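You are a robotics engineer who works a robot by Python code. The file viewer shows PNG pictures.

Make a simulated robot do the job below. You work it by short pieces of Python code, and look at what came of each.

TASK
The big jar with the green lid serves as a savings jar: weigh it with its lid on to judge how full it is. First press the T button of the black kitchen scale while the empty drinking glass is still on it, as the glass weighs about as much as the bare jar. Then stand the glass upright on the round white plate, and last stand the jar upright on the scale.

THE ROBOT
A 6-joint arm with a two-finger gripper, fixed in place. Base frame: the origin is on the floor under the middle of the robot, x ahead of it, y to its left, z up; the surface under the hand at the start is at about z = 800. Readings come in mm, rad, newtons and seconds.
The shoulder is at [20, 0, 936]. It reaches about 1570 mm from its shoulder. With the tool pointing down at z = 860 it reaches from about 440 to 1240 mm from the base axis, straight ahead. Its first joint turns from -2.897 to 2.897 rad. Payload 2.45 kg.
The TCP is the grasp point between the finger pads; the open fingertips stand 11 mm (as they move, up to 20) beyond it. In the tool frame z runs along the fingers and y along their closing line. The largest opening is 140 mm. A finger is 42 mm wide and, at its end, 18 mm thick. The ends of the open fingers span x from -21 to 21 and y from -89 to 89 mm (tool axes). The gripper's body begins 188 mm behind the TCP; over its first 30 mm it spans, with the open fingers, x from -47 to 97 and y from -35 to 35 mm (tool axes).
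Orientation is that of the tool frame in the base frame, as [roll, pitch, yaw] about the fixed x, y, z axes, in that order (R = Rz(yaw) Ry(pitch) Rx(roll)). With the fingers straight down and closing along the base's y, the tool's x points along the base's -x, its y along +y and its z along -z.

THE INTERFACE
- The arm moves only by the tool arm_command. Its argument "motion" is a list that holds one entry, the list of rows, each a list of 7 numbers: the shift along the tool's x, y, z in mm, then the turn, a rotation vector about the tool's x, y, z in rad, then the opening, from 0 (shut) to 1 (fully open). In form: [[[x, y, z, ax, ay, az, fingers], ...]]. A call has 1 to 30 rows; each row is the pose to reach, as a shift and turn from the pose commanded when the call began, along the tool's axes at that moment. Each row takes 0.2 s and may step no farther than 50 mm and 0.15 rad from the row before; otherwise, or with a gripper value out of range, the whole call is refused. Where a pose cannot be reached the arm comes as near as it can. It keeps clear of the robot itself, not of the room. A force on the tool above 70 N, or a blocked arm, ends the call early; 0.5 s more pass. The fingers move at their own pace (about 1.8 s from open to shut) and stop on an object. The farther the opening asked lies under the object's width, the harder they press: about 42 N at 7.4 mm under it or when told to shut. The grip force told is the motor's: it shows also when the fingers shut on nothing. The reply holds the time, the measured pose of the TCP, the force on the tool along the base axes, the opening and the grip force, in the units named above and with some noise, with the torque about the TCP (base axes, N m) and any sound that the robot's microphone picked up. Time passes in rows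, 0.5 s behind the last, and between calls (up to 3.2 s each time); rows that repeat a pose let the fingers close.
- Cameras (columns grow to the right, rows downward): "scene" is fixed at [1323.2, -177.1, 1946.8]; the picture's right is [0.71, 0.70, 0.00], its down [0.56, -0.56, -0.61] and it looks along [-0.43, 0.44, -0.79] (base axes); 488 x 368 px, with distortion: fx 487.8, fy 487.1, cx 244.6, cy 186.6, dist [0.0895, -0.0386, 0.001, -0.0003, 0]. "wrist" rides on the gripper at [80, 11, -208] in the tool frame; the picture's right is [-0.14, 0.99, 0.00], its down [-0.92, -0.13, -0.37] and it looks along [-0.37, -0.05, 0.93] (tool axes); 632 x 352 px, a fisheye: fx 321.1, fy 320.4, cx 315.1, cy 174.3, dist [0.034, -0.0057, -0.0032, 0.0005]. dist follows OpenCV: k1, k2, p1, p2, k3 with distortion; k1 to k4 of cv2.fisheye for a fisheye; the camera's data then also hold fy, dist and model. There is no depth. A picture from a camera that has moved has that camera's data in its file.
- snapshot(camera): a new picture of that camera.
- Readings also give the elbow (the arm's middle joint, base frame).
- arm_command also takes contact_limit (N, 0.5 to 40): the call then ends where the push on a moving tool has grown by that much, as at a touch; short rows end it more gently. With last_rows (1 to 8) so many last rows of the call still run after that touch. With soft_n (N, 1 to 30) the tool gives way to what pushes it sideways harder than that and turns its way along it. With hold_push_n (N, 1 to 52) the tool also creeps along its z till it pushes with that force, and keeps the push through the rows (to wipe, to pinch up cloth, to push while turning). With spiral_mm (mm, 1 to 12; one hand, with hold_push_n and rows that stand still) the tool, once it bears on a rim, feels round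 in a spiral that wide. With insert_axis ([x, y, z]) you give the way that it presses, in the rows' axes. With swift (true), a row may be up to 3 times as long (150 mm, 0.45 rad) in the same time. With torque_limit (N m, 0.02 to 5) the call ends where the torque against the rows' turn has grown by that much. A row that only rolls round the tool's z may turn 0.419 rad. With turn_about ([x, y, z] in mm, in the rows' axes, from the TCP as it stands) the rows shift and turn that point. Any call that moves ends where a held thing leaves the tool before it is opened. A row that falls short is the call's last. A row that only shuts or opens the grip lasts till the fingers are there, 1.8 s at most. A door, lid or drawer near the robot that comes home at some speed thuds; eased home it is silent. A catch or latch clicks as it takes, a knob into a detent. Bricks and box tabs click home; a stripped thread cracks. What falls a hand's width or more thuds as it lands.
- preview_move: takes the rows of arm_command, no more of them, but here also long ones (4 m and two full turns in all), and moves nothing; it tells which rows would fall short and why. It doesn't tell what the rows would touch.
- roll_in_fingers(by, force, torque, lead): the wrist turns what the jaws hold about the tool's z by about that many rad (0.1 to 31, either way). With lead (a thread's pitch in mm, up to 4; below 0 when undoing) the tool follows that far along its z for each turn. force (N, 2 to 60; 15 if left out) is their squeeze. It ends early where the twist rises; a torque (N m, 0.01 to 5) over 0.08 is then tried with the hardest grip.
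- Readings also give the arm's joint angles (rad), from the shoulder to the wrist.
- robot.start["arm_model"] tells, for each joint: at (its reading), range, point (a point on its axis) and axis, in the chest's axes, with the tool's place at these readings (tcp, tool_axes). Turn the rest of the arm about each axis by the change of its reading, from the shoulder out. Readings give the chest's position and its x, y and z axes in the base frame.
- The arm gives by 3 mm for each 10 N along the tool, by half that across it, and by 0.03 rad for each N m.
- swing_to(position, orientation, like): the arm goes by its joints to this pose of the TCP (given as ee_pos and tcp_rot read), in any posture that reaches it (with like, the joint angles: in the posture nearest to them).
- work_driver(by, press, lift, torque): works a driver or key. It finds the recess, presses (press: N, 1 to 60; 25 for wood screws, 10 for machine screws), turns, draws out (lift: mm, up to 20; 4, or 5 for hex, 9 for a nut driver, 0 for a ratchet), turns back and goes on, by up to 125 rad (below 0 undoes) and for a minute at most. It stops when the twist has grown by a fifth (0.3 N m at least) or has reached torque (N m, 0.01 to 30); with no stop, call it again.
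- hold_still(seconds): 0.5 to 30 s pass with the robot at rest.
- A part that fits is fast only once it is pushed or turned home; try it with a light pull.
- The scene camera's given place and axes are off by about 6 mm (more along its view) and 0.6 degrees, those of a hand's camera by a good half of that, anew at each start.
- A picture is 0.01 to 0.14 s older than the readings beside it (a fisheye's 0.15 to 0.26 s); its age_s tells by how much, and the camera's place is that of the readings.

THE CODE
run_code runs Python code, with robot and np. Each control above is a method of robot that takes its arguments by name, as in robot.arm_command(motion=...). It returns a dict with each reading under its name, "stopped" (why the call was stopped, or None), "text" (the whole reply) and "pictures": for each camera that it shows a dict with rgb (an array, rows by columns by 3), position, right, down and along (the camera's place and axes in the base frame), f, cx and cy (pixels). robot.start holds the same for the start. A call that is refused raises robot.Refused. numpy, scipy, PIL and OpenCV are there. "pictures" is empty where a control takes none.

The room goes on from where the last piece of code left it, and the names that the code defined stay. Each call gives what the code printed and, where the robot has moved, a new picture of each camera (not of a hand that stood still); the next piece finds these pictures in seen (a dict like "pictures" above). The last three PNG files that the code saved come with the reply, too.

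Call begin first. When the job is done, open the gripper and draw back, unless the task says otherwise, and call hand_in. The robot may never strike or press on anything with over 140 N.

Request:
begin()

```text
The code runs in /workdir/runs/start0.
time: 0.0
ee_pos: [582.1, 574.3, 1128.5]
tcp_rot: [3.137, 0.0, -3.141]
force: [0.3, -0.1, 0.5]
torque: [0.02, 0.0, -0.02]
width: 140.0
grip_force: 0.0
joint angles: [-0.796, 0.323, 0.0, 1.583, 0.002, 1.234, 0.796]
elbow: [207.3, 191.0, 1582.3]
chest position: [0.2, -0.2, 935.2]
chest axes: [[1.0, -0.0004, -0.0001], [0.0004, 1.0, -0.0001], [0.0001, 0.0001, 1.0]]
at 0 s; pictures: scene, wrist
```

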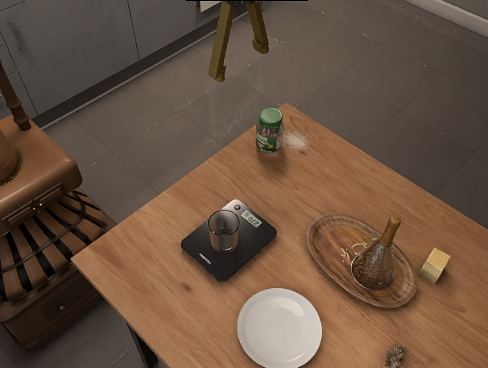

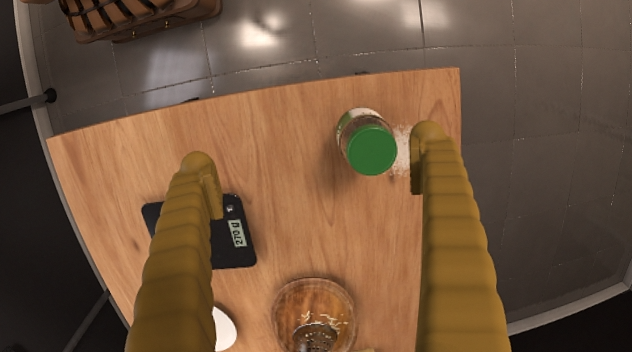

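```python
from PIL import Image
import cv2
s=robot.start
print({k:v for k,v in s.items() if k!='pictures'})
for k,p in s['pictures'].items():
    print(k,{a:b for a,b in p.items() if a!='rgb'})
    im=Image.fromarray(p['rgb']); im.resize((im.width*3,im.height*3),Image.LANCZOS).save(k+'_big.png')
```

```text
{'stopped': None, 'text': 'time: 0.0\nee_pos: [582.1, 574.3, 1128.5]\ntcp_rot: [3.137, 0.0, -3.141]\nforce: [0.3, -0.1, 0.5]\ntorque: [0.02, 0.0, -0.02]\nwidth: 140.0\ngrip_force: 0.0\njoint angles: [-0.796, 0.323, 0.0, 1.583, 0.002, 1.234, 0.796]\nelbow: [207.3, 191.0, 1582.3]\nchest position: [0.2, -0.2, 935.2]\nchest axes: [[1.0, -0.0004, -0.0001], [0.0004, 1.0, -0.0001], [0.0001, 0.0001, 1.0]]', 'time': 0.0, 'ee_pos': [582.1, 574.3, 1128.5], 'tcp_rot': [3.137, 0.0, -3.141], 'force': [0.3, -0.1, 0.5], 'torque': [0.02, 0.0, -0.02], 'width': 140.0, 'grip_force': 0.0, 'joint angles': [-0.796, 0.323, 0.0, 1.583, 0.002, 1.234, 0.796], 'elbow': [207.3, 191.0, 1582.3], 'chest position': [0.2, -0.2, 935.2], 'chest axes': [[1.0, -0.0004, -0.0001], [0.0004, 1.0, -0.0001], [0.0001, 0.0001, 1.0]], 'arm_model': {'at': [-0.7957, 0.32271, 0.0, 1.58371, 0.00122, 1.2336, 0.79517], 'range': [[-2.86234, 2.86234], [-1.46608, 2.05949], [0.0, 0.0], [0.03491, 2.56563], [-2.86234, 2.86234], [-2.00713, 2.00713], [-3.00197, 3.00197]], 'point': [[19.9, -0.1, -216.9], [19.9, -0.1, 0.3], [66.5, 47.5, 199.4], [207.1, 191.0, 648.9], [334.5, 321.0, 636.4], [581.6, 573.3, 513.2], [581.7, 573.4, 443.2]], 'axis': [[0.0001, 0.0001, -1.0], [-0.7144, 0.6998, 0.0], [0.0, 0.0, 0.0], [-0.7144, 0.6998, 0.0], [0.6608, 0.6745, -0.3292], [-0.7141, 0.7001, 0.0012], [0.0003, 0.002, -1.0]], 'slides': [False, False, False, False, False, False, False], 'tcp': [581.7, 573.9, 193.2], 'tool_axes': [[-1.0, -0.0002, -0.0003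], [-0.0002, 1.0, 0.002], [0.0003, 0.002, -1.0]]}}
scene {'position': array([1323.2, -177.1, 1946.8]), 'right': array([0.7121, 0.7021, 0.    ]), 'down': array([ 0.5554, -0.5633, -0.6117]), 'along': array([-0.4295,  0.4356, -0.7911]), 'f': 487.8, 'cx': 244.6, 'cy': 186.6, 'fy': 487.1, 'dist': array([ 0.0895, -0.0386,  0.001 , -0.0003,  0.    ]), 'model': 'radial', 'age_s': 0.095}
wrist {'position': array([ 502.3,  585. , 1336.8]), 'right': array([0.1387, 0.9904, 0.0022]), 'down': array([ 0.9204, -0.1296,  0.3688]), 'along': array([ 0.3655, -0.0491, -0.9295]), 'f': 321.1, 'cx': 315.1, 'cy': 174.3, 'fy': 320.4, 'dist': array([ 0.034 , -0.0057, -0.0032,  0.0005]), 'model': 'fisheye', 'age_s': 0.157}
at 0 s; pictures: scene_big.png, wrist_big.png
```

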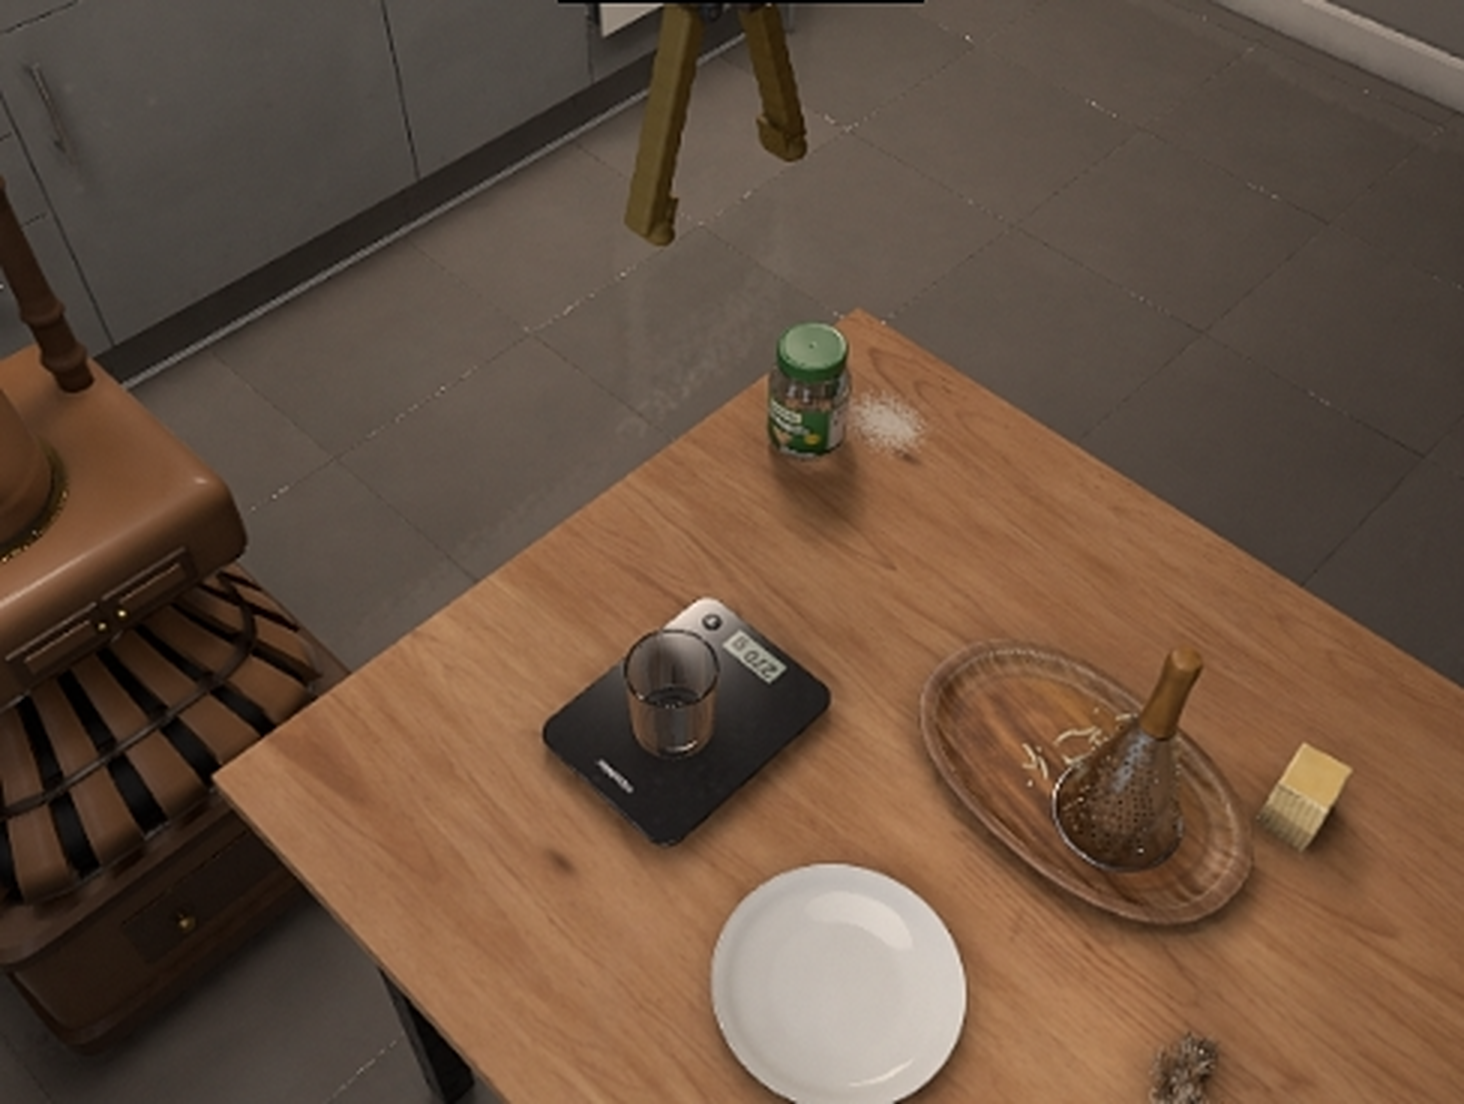

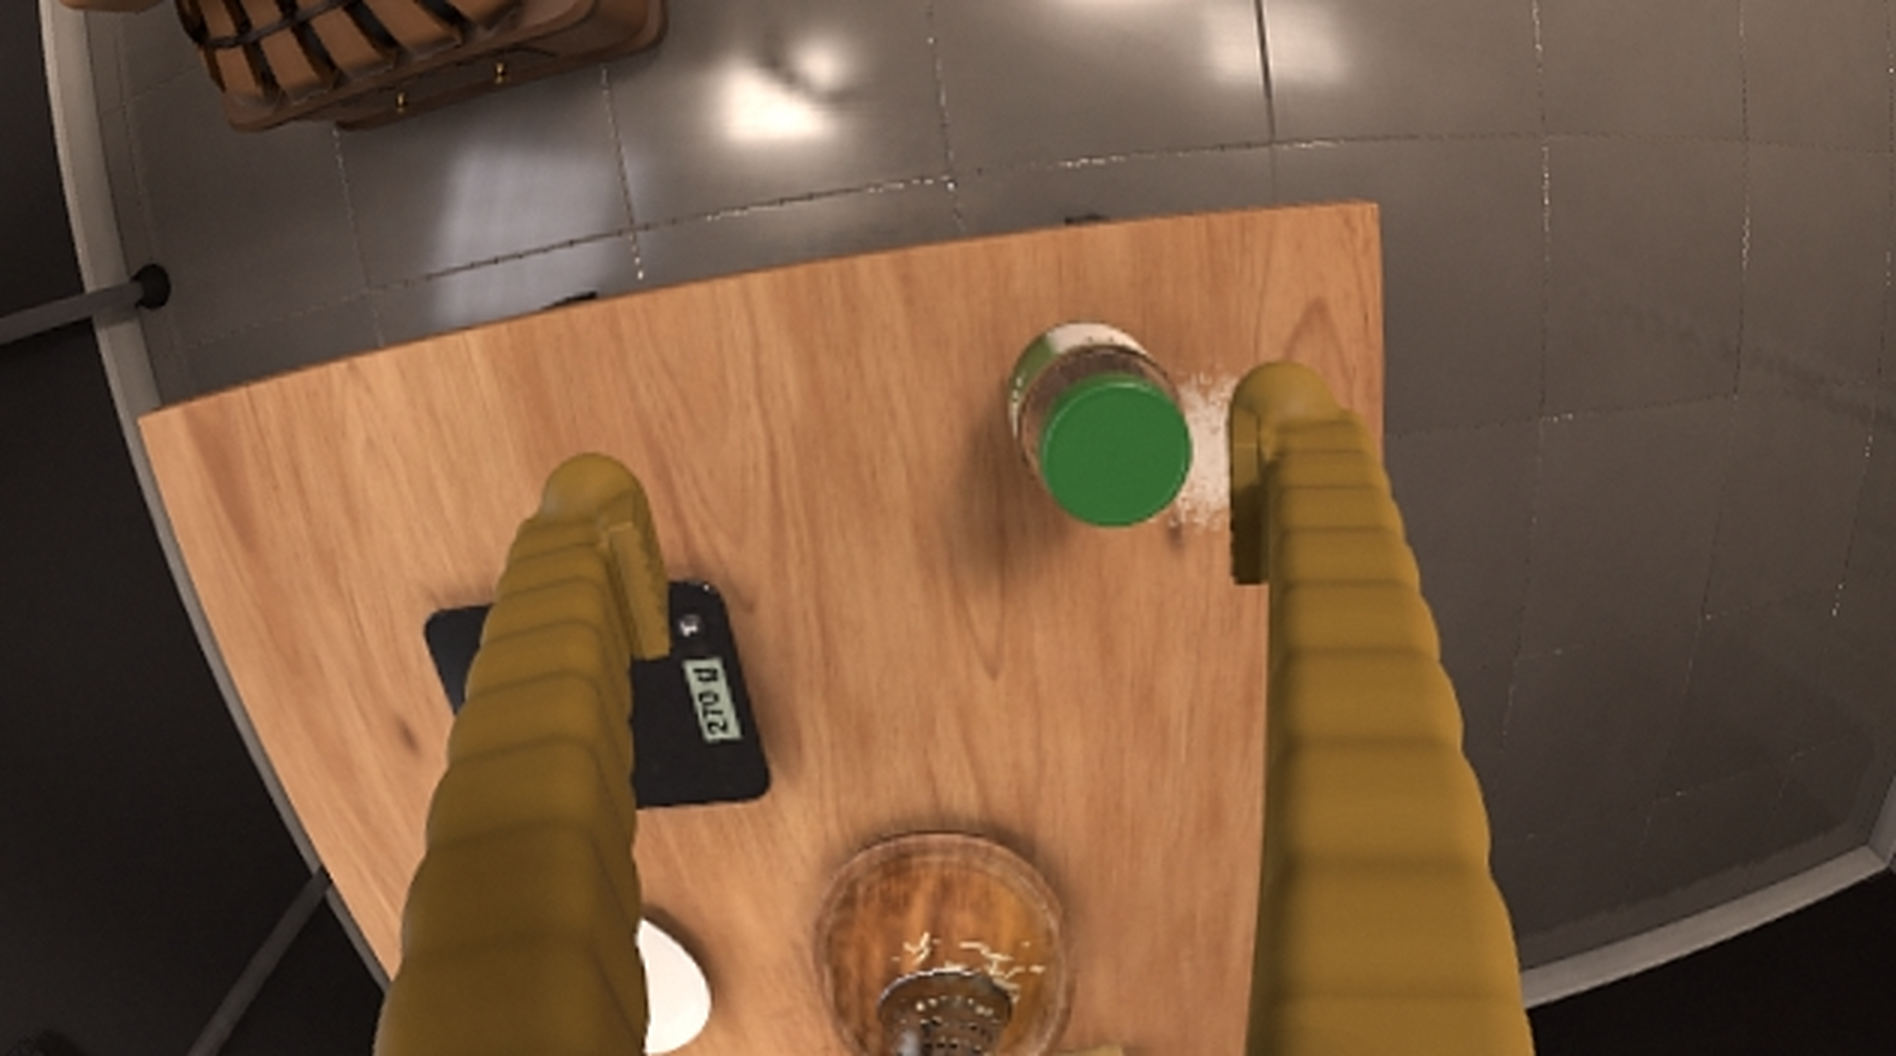

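```python
from scipy.spatial.transform import Rotation as Rot
def Kd(p):
    return np.array([[p['f'],0,p['cx']],[0,p.get('fy',p['f']),p['cy']],[0,0,1.]]), np.array(p['dist'],float)
def Rc(p):
    R=np.array([p['right'],p['down'],p['along']],float).T
    u,s_,vt=np.linalg.svd(R); return u@vt
def ray(p,u,v):
    K,d=Kd(p); pt=np.array([[[u,v]]],float)
    n=(cv2.fisheye.undistortPoints(pt,K,d) if p['model']=='fisheye' else cv2.undistortPoints(pt,K,d))[0,0]
    r=Rc(p)@np.array([n[0],n[1],1]); return np.array(p['position'],float), r/np.linalg.norm(r)
def onz(p,u,v,z):
    o,r=ray(p,u,v); return o+r*(z-o[2])/r[2]
def proj(p,X):
    X=np.atleast_2d(np.array(X,float)); K,d=Kd(p)
    c=(X-np.array(p['position']))@Rc(p)
    if p['model']=='fisheye': uv=cv2.fisheye.projectPoints(c.reshape(-1,1,3),np.zeros(3),np.zeros(3),K,d)[0]
    else: uv=cv2.projectPoints(c.reshape(-1,1,3),np.zeros(3),np.zeros(3),K,d)[0]
    return uv.reshape(-1,2)
def tri(obs):
    A=np.zeros((3,3));b=np.zeros(3);rs=[]
    for p,u,v in obs:
        o,r=ray(p,u,v);M=np.eye(3)-np.outer(r,r);A+=M;b+=M@o;rs.append((o,M))
    X=np.linalg.solve(A,b); return X.round(1),[round(float(np.linalg.norm(M@(X-o))),1) for o,M in rs]
S0=s['pictures']['scene'];W0=s['pictures']['wrist']
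b=lambda u,v,k=3:((u+.5)/k-.5,(v+.5)/k-.5)
print('corner',tri([(S0,*b(857,309)),(W0,*b(1378,203))]))
print('corner2',tri([(S0,*b(213,777)),(W0,*b(139,417))]))
print('lid',tri([(S0,*b(812,345)),(W0,*b(1117,455))]))
print('btn',tri([(S0,*b(711,621)),(W0,*b(690,626))]))
print('disp',tri([(S0,*b(754,657)),(W0,*b(712,700))]))
print('plate',onz(S0,*b(838,985),815))
print('glass base',onz(S0,*b(675,725),825))
for z in (900,910,920,930): print('glass top',onz(S0,*b(671,667),z))
for c in [(708,592),(838,700),(665,852),(535,735)]: print(onz(S0,*b(*c),820))
print(onz(S0,*b(1185,655),1000),onz(S0,*b(1118,815),815))
```

```text
corner (array([545.6, 822.6, 799.2]), [9.6, 9.6])
corner2 (array([543.4, -34.5, 789.5]), [7.3, 7.3])
lid (array([636.5, 638. , 927.8]), [7.0, 7.0])
btn (array([748.2, 384.3, 815.3]), [7.2, 7.2])
disp (array([804.3, 384.4, 813.4]), [6.9, 6.9])
plate [1066.02981267  200.36574438  815.        ]
glass base [806.17359005 271.45521015 825.        ]
glass top [796.76004479 279.09342112 900.        ]
glass top [801.78908525 274.7354404  910.        ]
glass top [806.81812571 270.37745969 920.        ]
glass top [811.84716617 266.01947898 930.        ]
[719.72826166 398.40922763 820.        ]
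[889.98870205 395.36264618 820.        ]
[887.16064935 181.60875842 820.        ]
[722.57660214 179.20635553 820.        ]
[1121.6206013   523.04613559 1000.        ] [1135.31717674  480.36452523  815.        ]
at 0 s; pictures: none, as the robot has not moved
```

```python
last=dict(robot.start); grip=1.0
def curR(r=None): return Rot.from_euler('xyz',(r or last)['tcp_rot']).as_matrix()
def curP(r=None): return np.array((r or last)['ee_pos'],float)
RD=np.diag([-1.,1,-1])
def Rdown(yaw=0,tilt=0):
    return Rot.from_euler('z',yaw,degrees=True).as_matrix()@RD@Rot.from_euler('y',tilt,degrees=True).as_matrix()
def brief(r):
    print('t',r['time'],'pos',r['ee_pos'],'rot',r['tcp_rot'],'F',r['force'],'T',r['torque'],'w',r['width'],'gf',r['grip_force'],'stop',r['stopped'])
    for l in r['text'].split('\n'):
        if not any(l.startswith(k) for k in ('time','ee_pos','tcp_rot','force:','torque','width','grip_force','joint','elbow','chest')): print('  >>',l)
def cmd(rows,**kw):
    global last
    r=robot.arm_command(motion=[[list(map(float,x)) for x in rows]],**kw); last=r; brief(r); return r
def mkrows(P,R,g,step=30,astep=0.1,hold=1):
    R0=curR();P0=curP()
    d=R0.T@(np.array(P,float)-P0); rv=Rot.from_matrix(R0.T@R).as_rotvec()
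    n=max(1,int(np.ceil(np.linalg.norm(d)/step)),int(np.ceil(np.linalg.norm(rv)/astep)))
    if n>=4:
        n2=min(n+3,30-hold)
        if n2>n:
            w=np.ones(n2); w[0]=w[-1]=.35; w[1]=w[-2]=.7; fs=np.cumsum(w)/w.sum()
        else: fs=np.arange(1,n+1)/n
    else: fs=np.arange(1,n+1)/n
    rows=[[*(d*f),*(rv*f),g] for f in fs]
    return rows+[rows[-1]]*hold
def move(P,R=None,g=None,step=30,astep=0.1,hold=1,**kw):
    global grip
    if R is None: R=curR()
    if g is not None: grip=g
    return cmd(mkrows(P,R,grip,step,astep,hold),**kw)
def setgrip(g,n=3):
    global grip; grip=g
    return cmd([[0,0,0,0,0,0,g]]*n)
def show(p,name,box=None,k=3,pts=None):
    im=Image.fromarray(p['rgb'])
    if box is None: box=(0,0,im.width,im.height)
    im=im.crop(box); im=im.resize((im.width*k,im.height*k),Image.BICUBIC)
    if pts is not None:
        a=np.array(im)
        for u,v in pts:
            cv2.circle(a,(int(round((u-box[0]+.5)*k-.5)),int(round((v-box[1]+.5)*k-.5))),1,(255,0,255),-1)
        im=Image.fromarray(a)
    im.save(name+'.png')
def snap(c='wrist'):
    r=robot.snapshot(camera=c); return r['pictures'][c]
views={}
move([740,380,1080],Rdown(0))
views['a']=snap(); show(views['a'],'a')
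```

```text
t 2.8 pos [739.0, 382.0, 1082.1] rot [3.136, -0.002, -3.141] F [0.8, -0.3, 0.4] T [0.02, -0.01, 0.04] w 140.0 gf 0.0 stop None
at 3 s; pictures: scene, wrist, a.png
```

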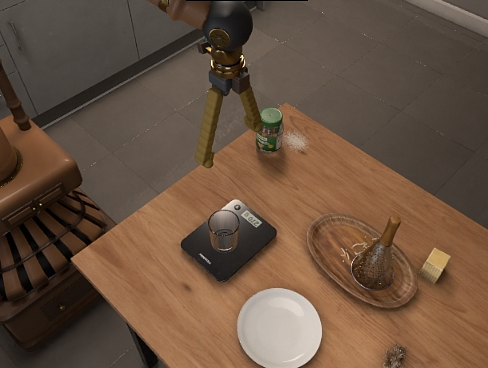

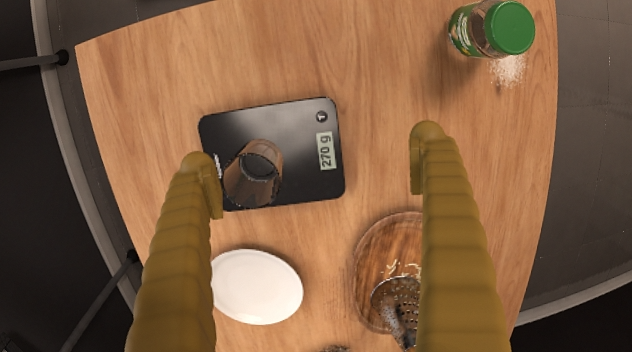

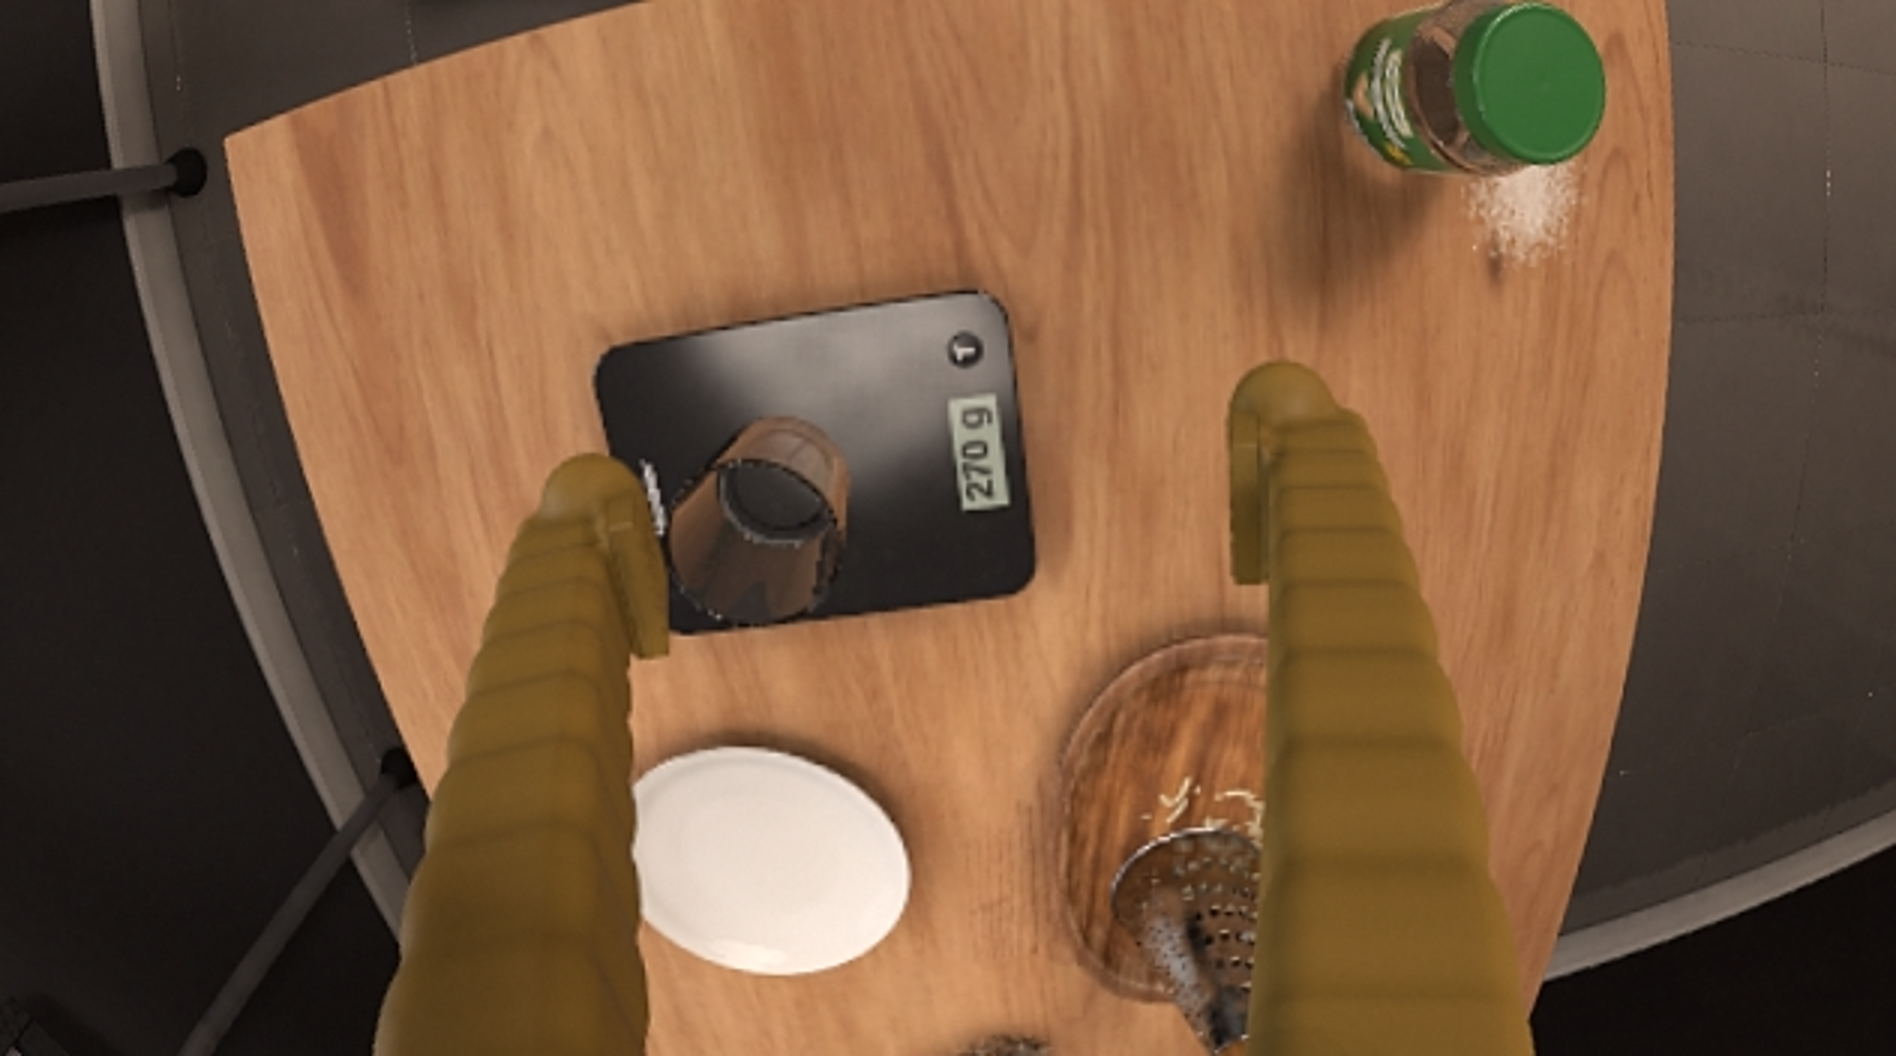

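```python
poses={}
def view(name):
    r=robot.snapshot(camera='wrist'); views[name]=r['pictures']['wrist']
    poses[name]=r if 'ee_pos' in r else last
    return views[name]
view('a'); print(poses['a'].keys(), poses['a']['ee_pos'])
views['0']=W0; poses['0']=robot.start
move([800,300,1010],Rdown(0),hold=3); show(view('b'),'b'); views['sb']=snap('scene')
move([760,350,1010],Rdown(-80),hold=3); show(view('c'),'c'); views['sc']=snap('scene')
print(last['joint angles'])
move([760,350,1010],Rdown(70),hold=3,astep=0.13); show(view('d'),'d'); views['sd']=snap('scene')
print(last['joint angles'])
```

```text
dict_keys(['stopped', 'text', 'time', 'ee_pos', 'tcp_rot', 'force', 'torque', 'width', 'grip_force', 'joint angles', 'elbow', "joints allow a turn about the tool's z of", 'chest position', 'chest axes', 'pictures']) [739.0, 382.0, 1082.1]
t 5.1 pos [801.6, 297.6, 1008.6] rot [-3.138, 0.007, 3.14] F [-0.5, 0.5, -0.4] T [-0.01, 0.01, 0.06] w 140.0 gf 0.0 stop None
  >> mean force: [0.22, 0.19, -0.42]
t 9.2 pos [758.9, 349.2, 1010.7] rot [-3.138, 0.007, 1.747] F [-0.6, -0.1, -0.2] T [0.01, -0.04, -0.07] w 140.0 gf 0.2 stop None
  >> mean force: [-0.07, 0.02, 0.3]
[-0.445, 0.4, 0.0, 1.688, -0.005, 1.059, 1.841]
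t 14.7 pos [758.7, 350.3, 1011.0] rot [3.136, 0.002, -1.918] F [0.2, -0.2, -0.4] T [-0.02, 0.02, -0.06] w 140.0 gf 0.1 stop None
  >> mean force: [-0.17, -0.05, -0.28]
[-0.44, 0.4, 0.0, 1.689, 0.007, 1.052, -0.785]
at 15 s; pictures: scene, wrist, b.png, c.png, d.png
```

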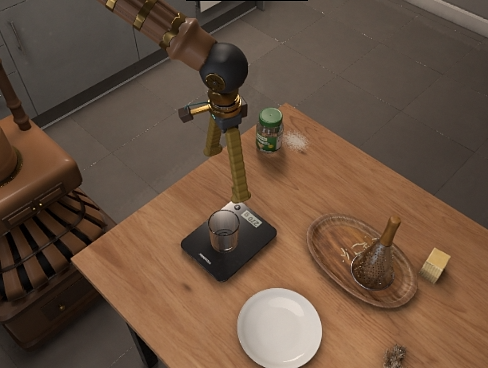

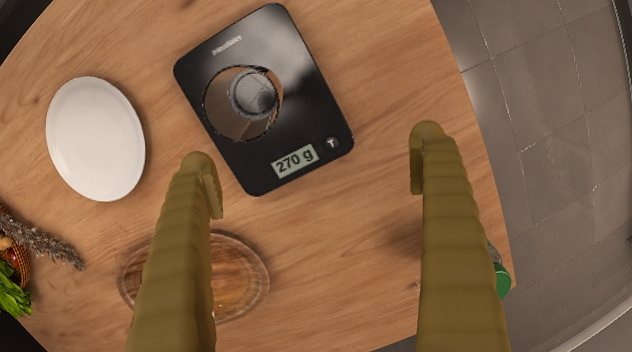

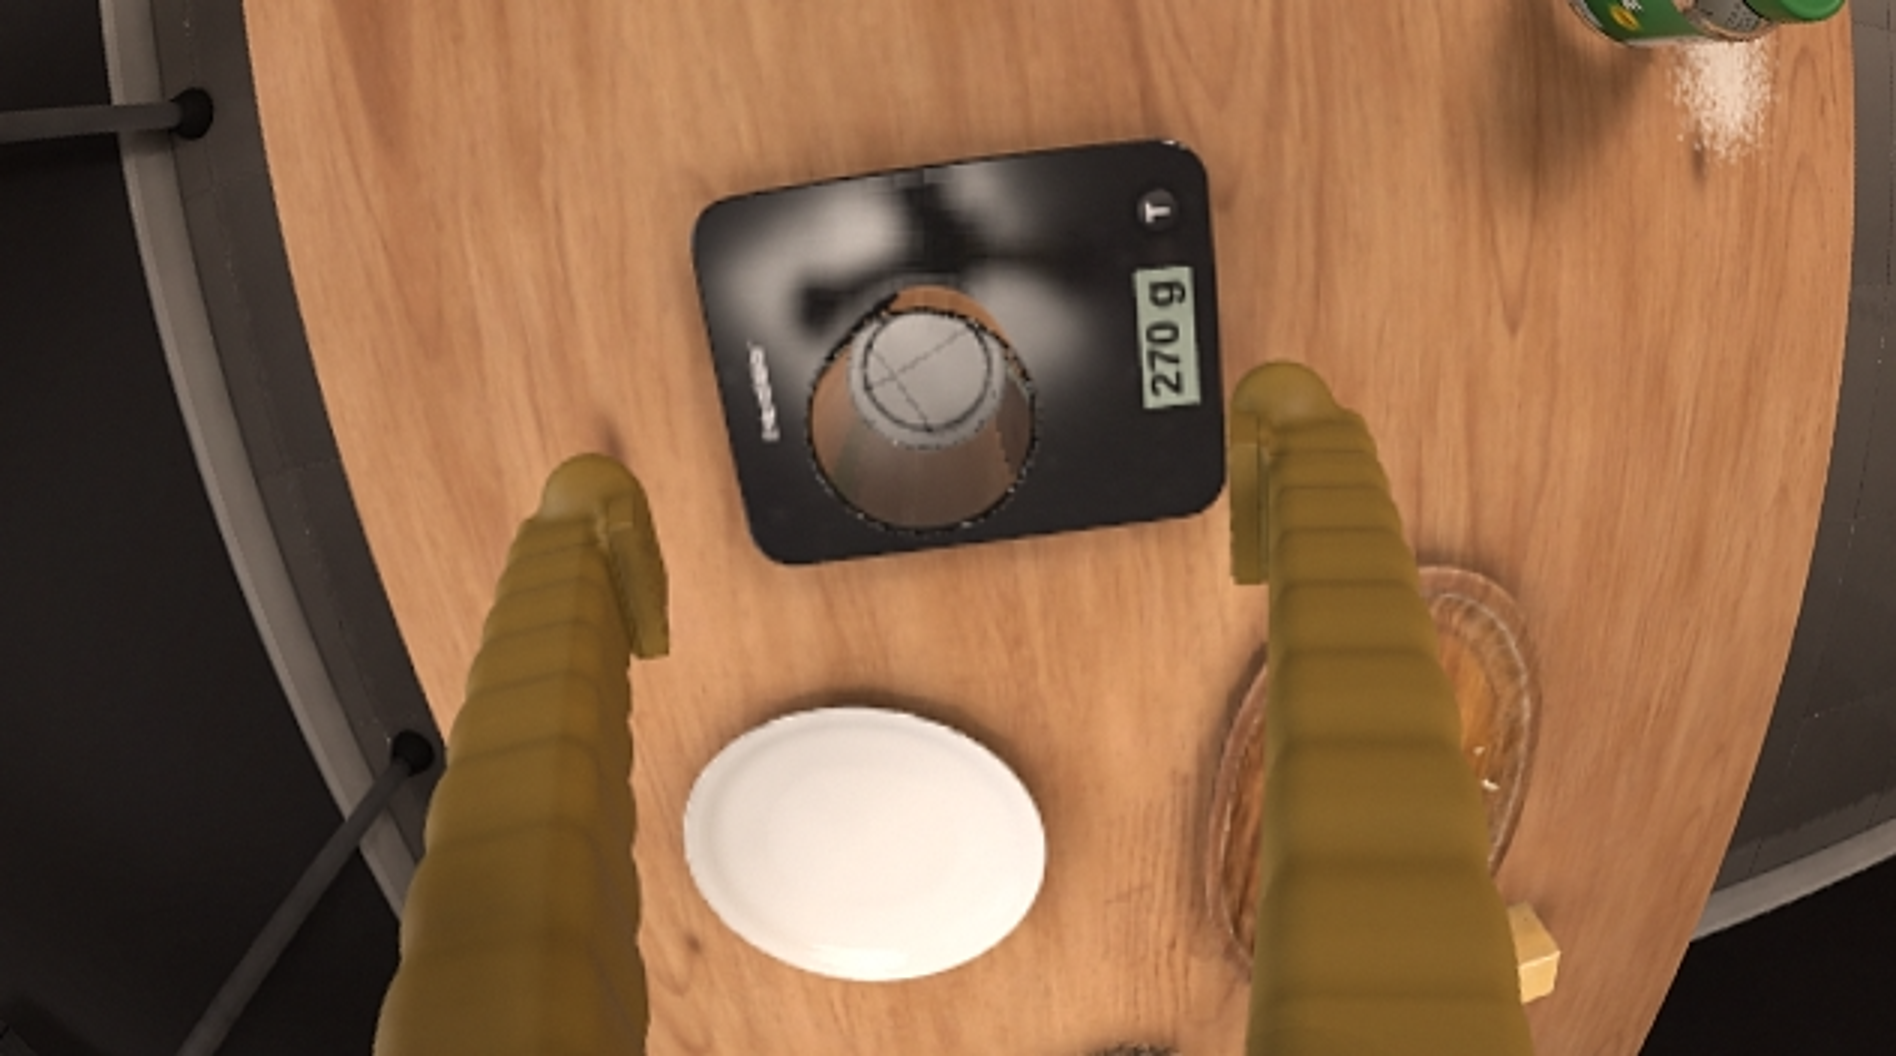

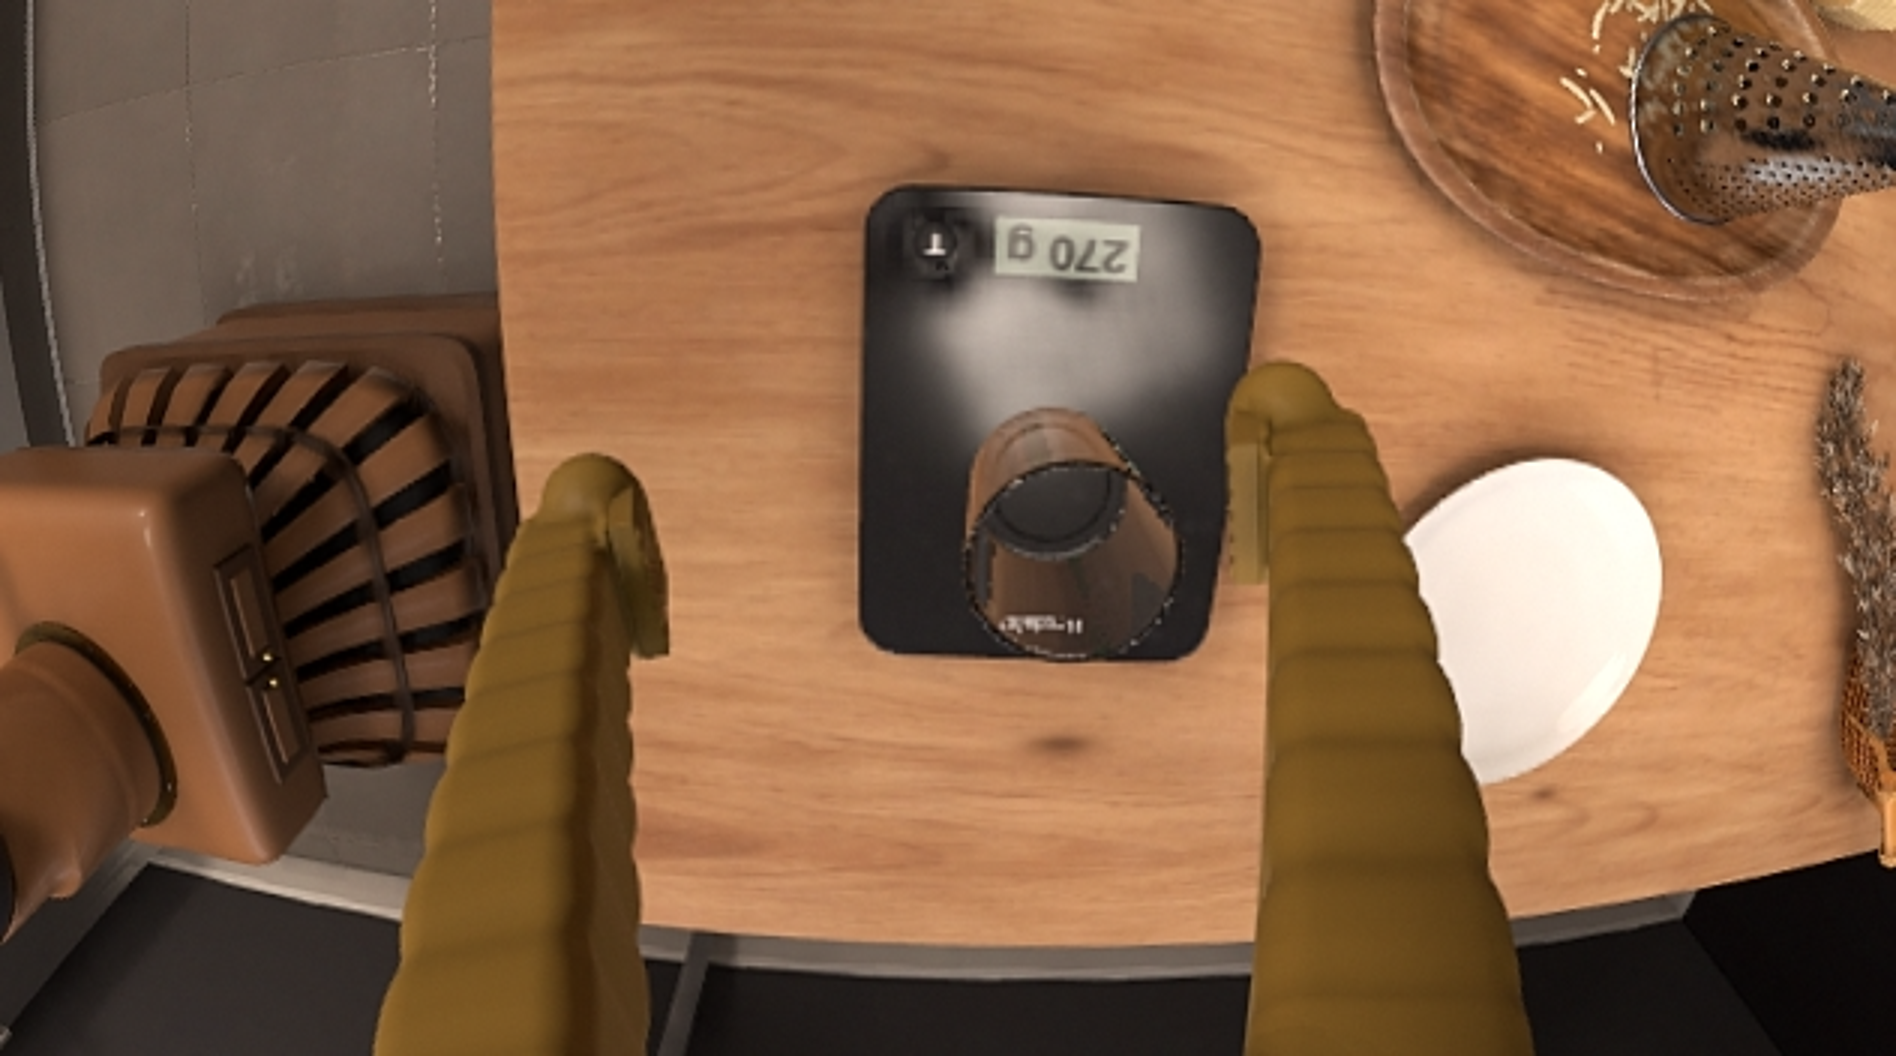

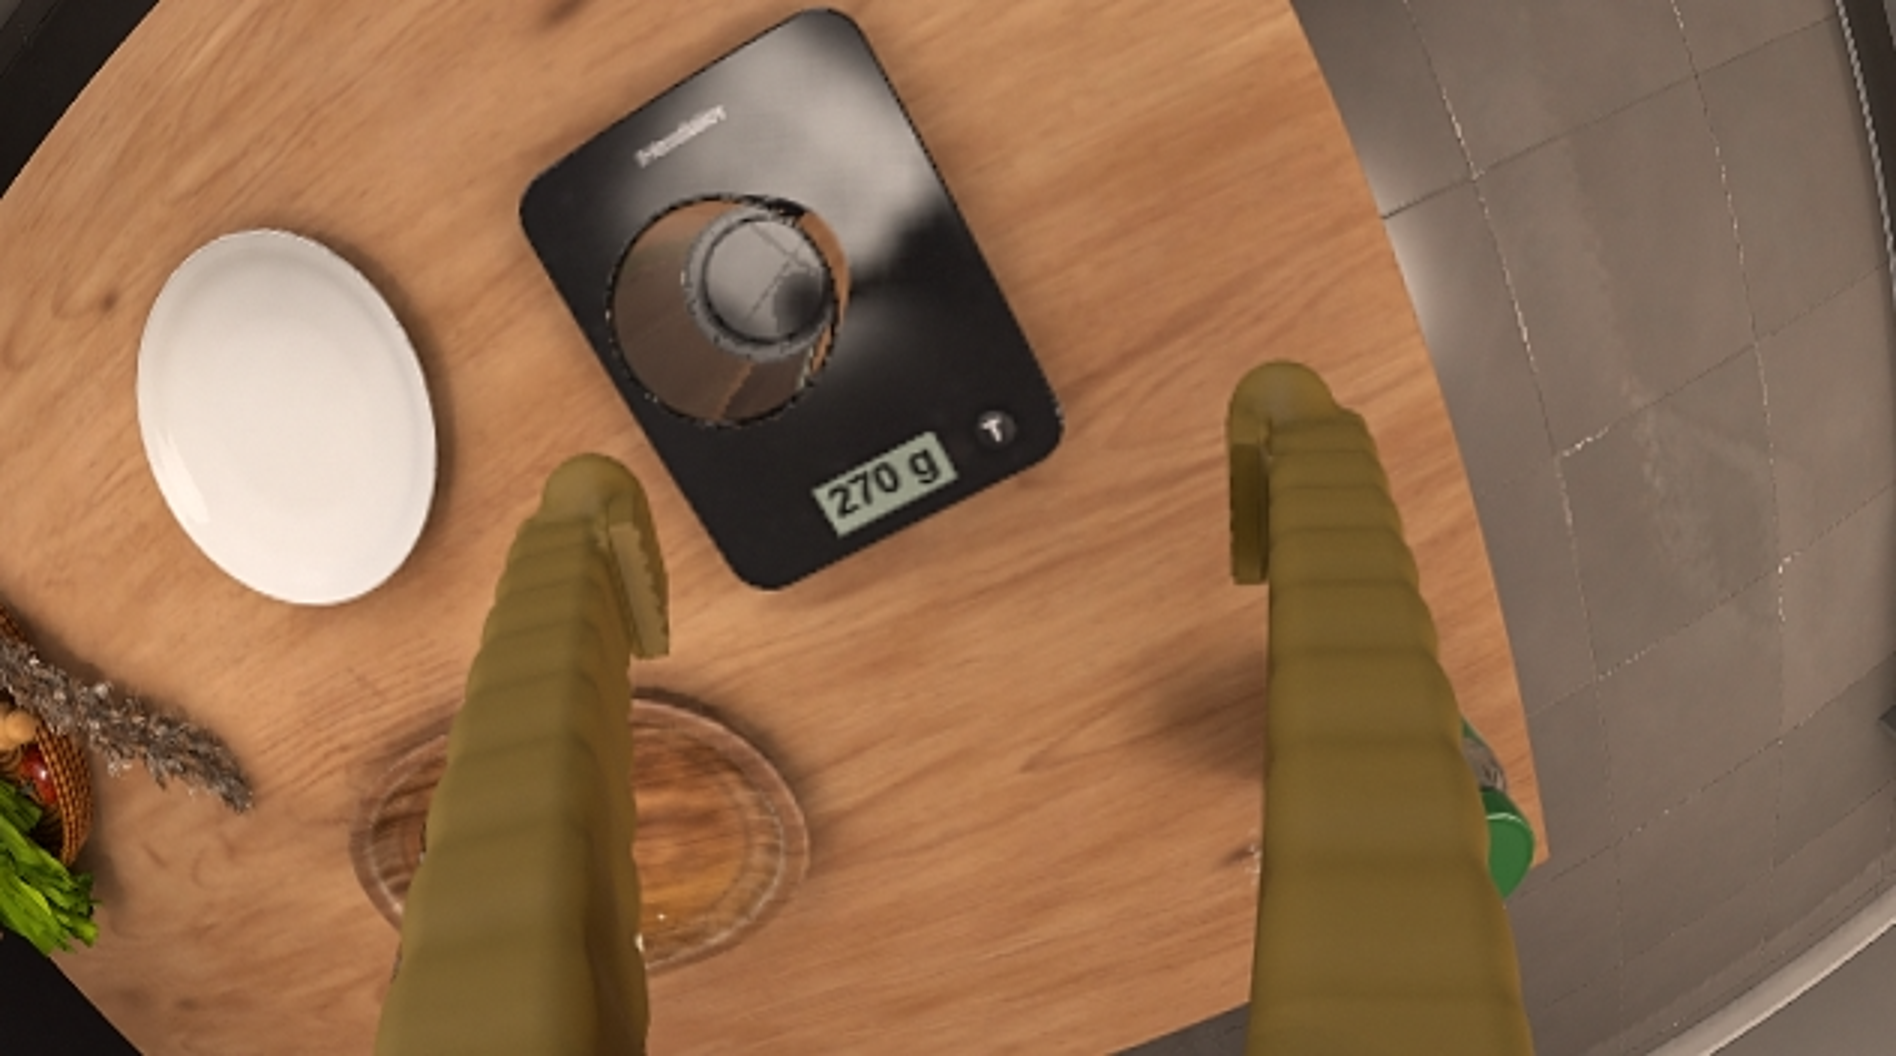

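```python
from scipy.optimize import least_squares
obs={
'btn':{'0':(690,626),'a':(965,349),'b':(1157,211),'c':(935,244),'d':(994,429)},
'TL':{'0':(705,742),'a':(961,512),'b':(1144,409),'c':(1138,282),'d':(812,487)},
'TR':{'0':(685,661),'a':(948,400),'b':(1134,271),'c':(995,274),'d':(932,431)},
'BR':{'0':(720,658),'a':(996,394),'b':(1192,266),'c':(996,217),'d':(958,477)},
'BL':{'0':(741,739),'a':(1009,506),'b':(1200,403),'c':(1141,225),'d':(838,537)},
'knot':{'0':(407,735),'c':(1058,743)},
'knot2':{'b':(692,943),'c':(1541,794),'d':(109,300)},
'c2':{'0':(139,417),'a':(225,138)},
'c1':{'0':(1378,203),'d':(1548,860)},
'lid':{'0':(1117,455),'a':(1540,83)},
}
for k,o in obs.items(): print(k,tri([(views[v],*b(*uv)) for v,uv in o.items()]))
def corr(p,x):
    q=dict(p);R=Rc(p); q['position']=np.array(p['position'])+R@x[:3]
    R2=R@Rot.from_rotvec(x[3:6]).as_matrix(); q['right'],q['down'],q['along']=R2.T; return q
names=list(obs)
X0=np.concatenate([np.zeros(6)]+[tri([(views[v],*b(*uv)) for v,uv in obs[k].items()])[0] for k in names])
def res(x):
    out=[x[:3]/3.5*.5,x[3:6]/0.006*.5]
    cv={v:corr(views[v],x[:6]) for v in '0abcd'}
    for i,k in enumerate(names):
        for v,uv in obs[k].items(): out.append(proj(cv[v],x[6+3*i:9+3*i])[0]-b(*uv))
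    return np.concatenate(out)
sol=least_squares(res,X0,x_scale=np.r_[1,1,1,.002,.002,.002,np.ones(len(X0)-6)],loss='soft_l1')
xc=sol.x[:6];print(xc.round(4),np.sqrt(np.mean(sol.fun**2)))
PT={k:sol.x[6+3*i:9+3*i] for i,k in enumerate(names)}
for k in names: print(k,PT[k].round(1))
print(sol.fun.round(1))
```

```text
btn (array([753.6, 390.7, 815.5]), [1.1, 1.5, 1.8, 2.4, 2.4])
TL (array([839.2, 377.7, 814.9]), [1.1, 2.6, 2.3, 3.7, 0.7])
TR (array([778.7, 379.1, 813. ]), [0.3, 2.2, 2.4, 2.0, 1.9])
BR (array([778.4, 403.4, 814.8]), [0.4, 2.0, 1.8, 2.0, 1.7])
BL (array([839.1, 402.9, 816.3]), [0.4, 2.3, 2.3, 3.0, 2.0])
knot (array([826.1, 136.3, 798.7]), [2.3, 2.3])
knot2 (array([1154.3,   83.6,  789.4]), [2.1, 1.8, 2.3])
c2 (array([548.6, -26.3, 790.4]), [0.0, 0.0])
c1 (array([552.1, 835.9, 793.4]), [1.8, 1.8])
lid (array([644.2, 645.4, 918. ]), [0.1, 0.1])
[-0.0786  1.7497  2.2927  0.0032  0.0038  0.0026] 0.5383153519384629
btn [754.5 391.9 813.9]
TL [840.1 379.  812. ]
TR [779.5 380.3 811.5]
BR [779.1 404.6 813.6]
BL [840.  404.2 814.1]
knot [829.  133.1 790.5]
knot2 [1148.1   88.1  793.4]
c2 [548.9 -26.1 784.6]
c1 [552.5 837.3 793.3]
lid [645.7 647.  917.3]
[-0.   0.2  0.3  0.3  0.3  0.2  0.1  0.6  0.6 -0.5  0.1  0.9 -0.4 -0.
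  0.  -0.9  0.1 -0.3  1.1 -1.2  0.1  1.  -0.9  0.7 -0.7  0.3 -0.4  0.5
  0.9 -0.8  0.3  1.2 -0.7 -0.3 -0.5 -1.  -0.4  0.6  0.7 -0.9 -0.1  0.8
 -0.4 -0.3 -0.2 -0.4 -0.2  0.2  0.9 -1.   0.3  1.1 -0.2  0.3 -0.1 -0.5
  0.3 -0.  -0.1  0.2  0.8  0.2 -0.3 -0.1 -0.3 -0.5 -0.2 -0.   0.1  0.
  0.3  0.4  0.3 -0.5  0.2  0.3 -0.2 -0.3]
at 15 s; pictures: none, as the robot has not moved
```

```python
move([754,392,980],Rdown(0),hold=2)
setgrip(0,3)
show(view('e'),'e'); views['se']=snap('scene'); show(views['se'],'se',(170,90,310,290),6)
```

```text
t 18.4 pos [755.2, 390.3, 979.0] rot [-3.136, 0.0, -3.139] F [0.2, 0.4, -0.2] T [0.0, -0.02, -0.03] w 140.0 gf 0.0 stop None
  >> mean force: [-0.04, -0.2, 0.17]
t 21.2 pos [755.0, 390.7, 978.6] rot [-3.138, 0.001, 3.138] F [-0.3, -0.4, 0.5] T [-0.01, -0.01, -0.04] w 0.3 gf 26.5 stop None
  >> mean force: [-0.08, 0.09, -0.03]
at 21 s; pictures: scene, wrist, e.png, se.png
```

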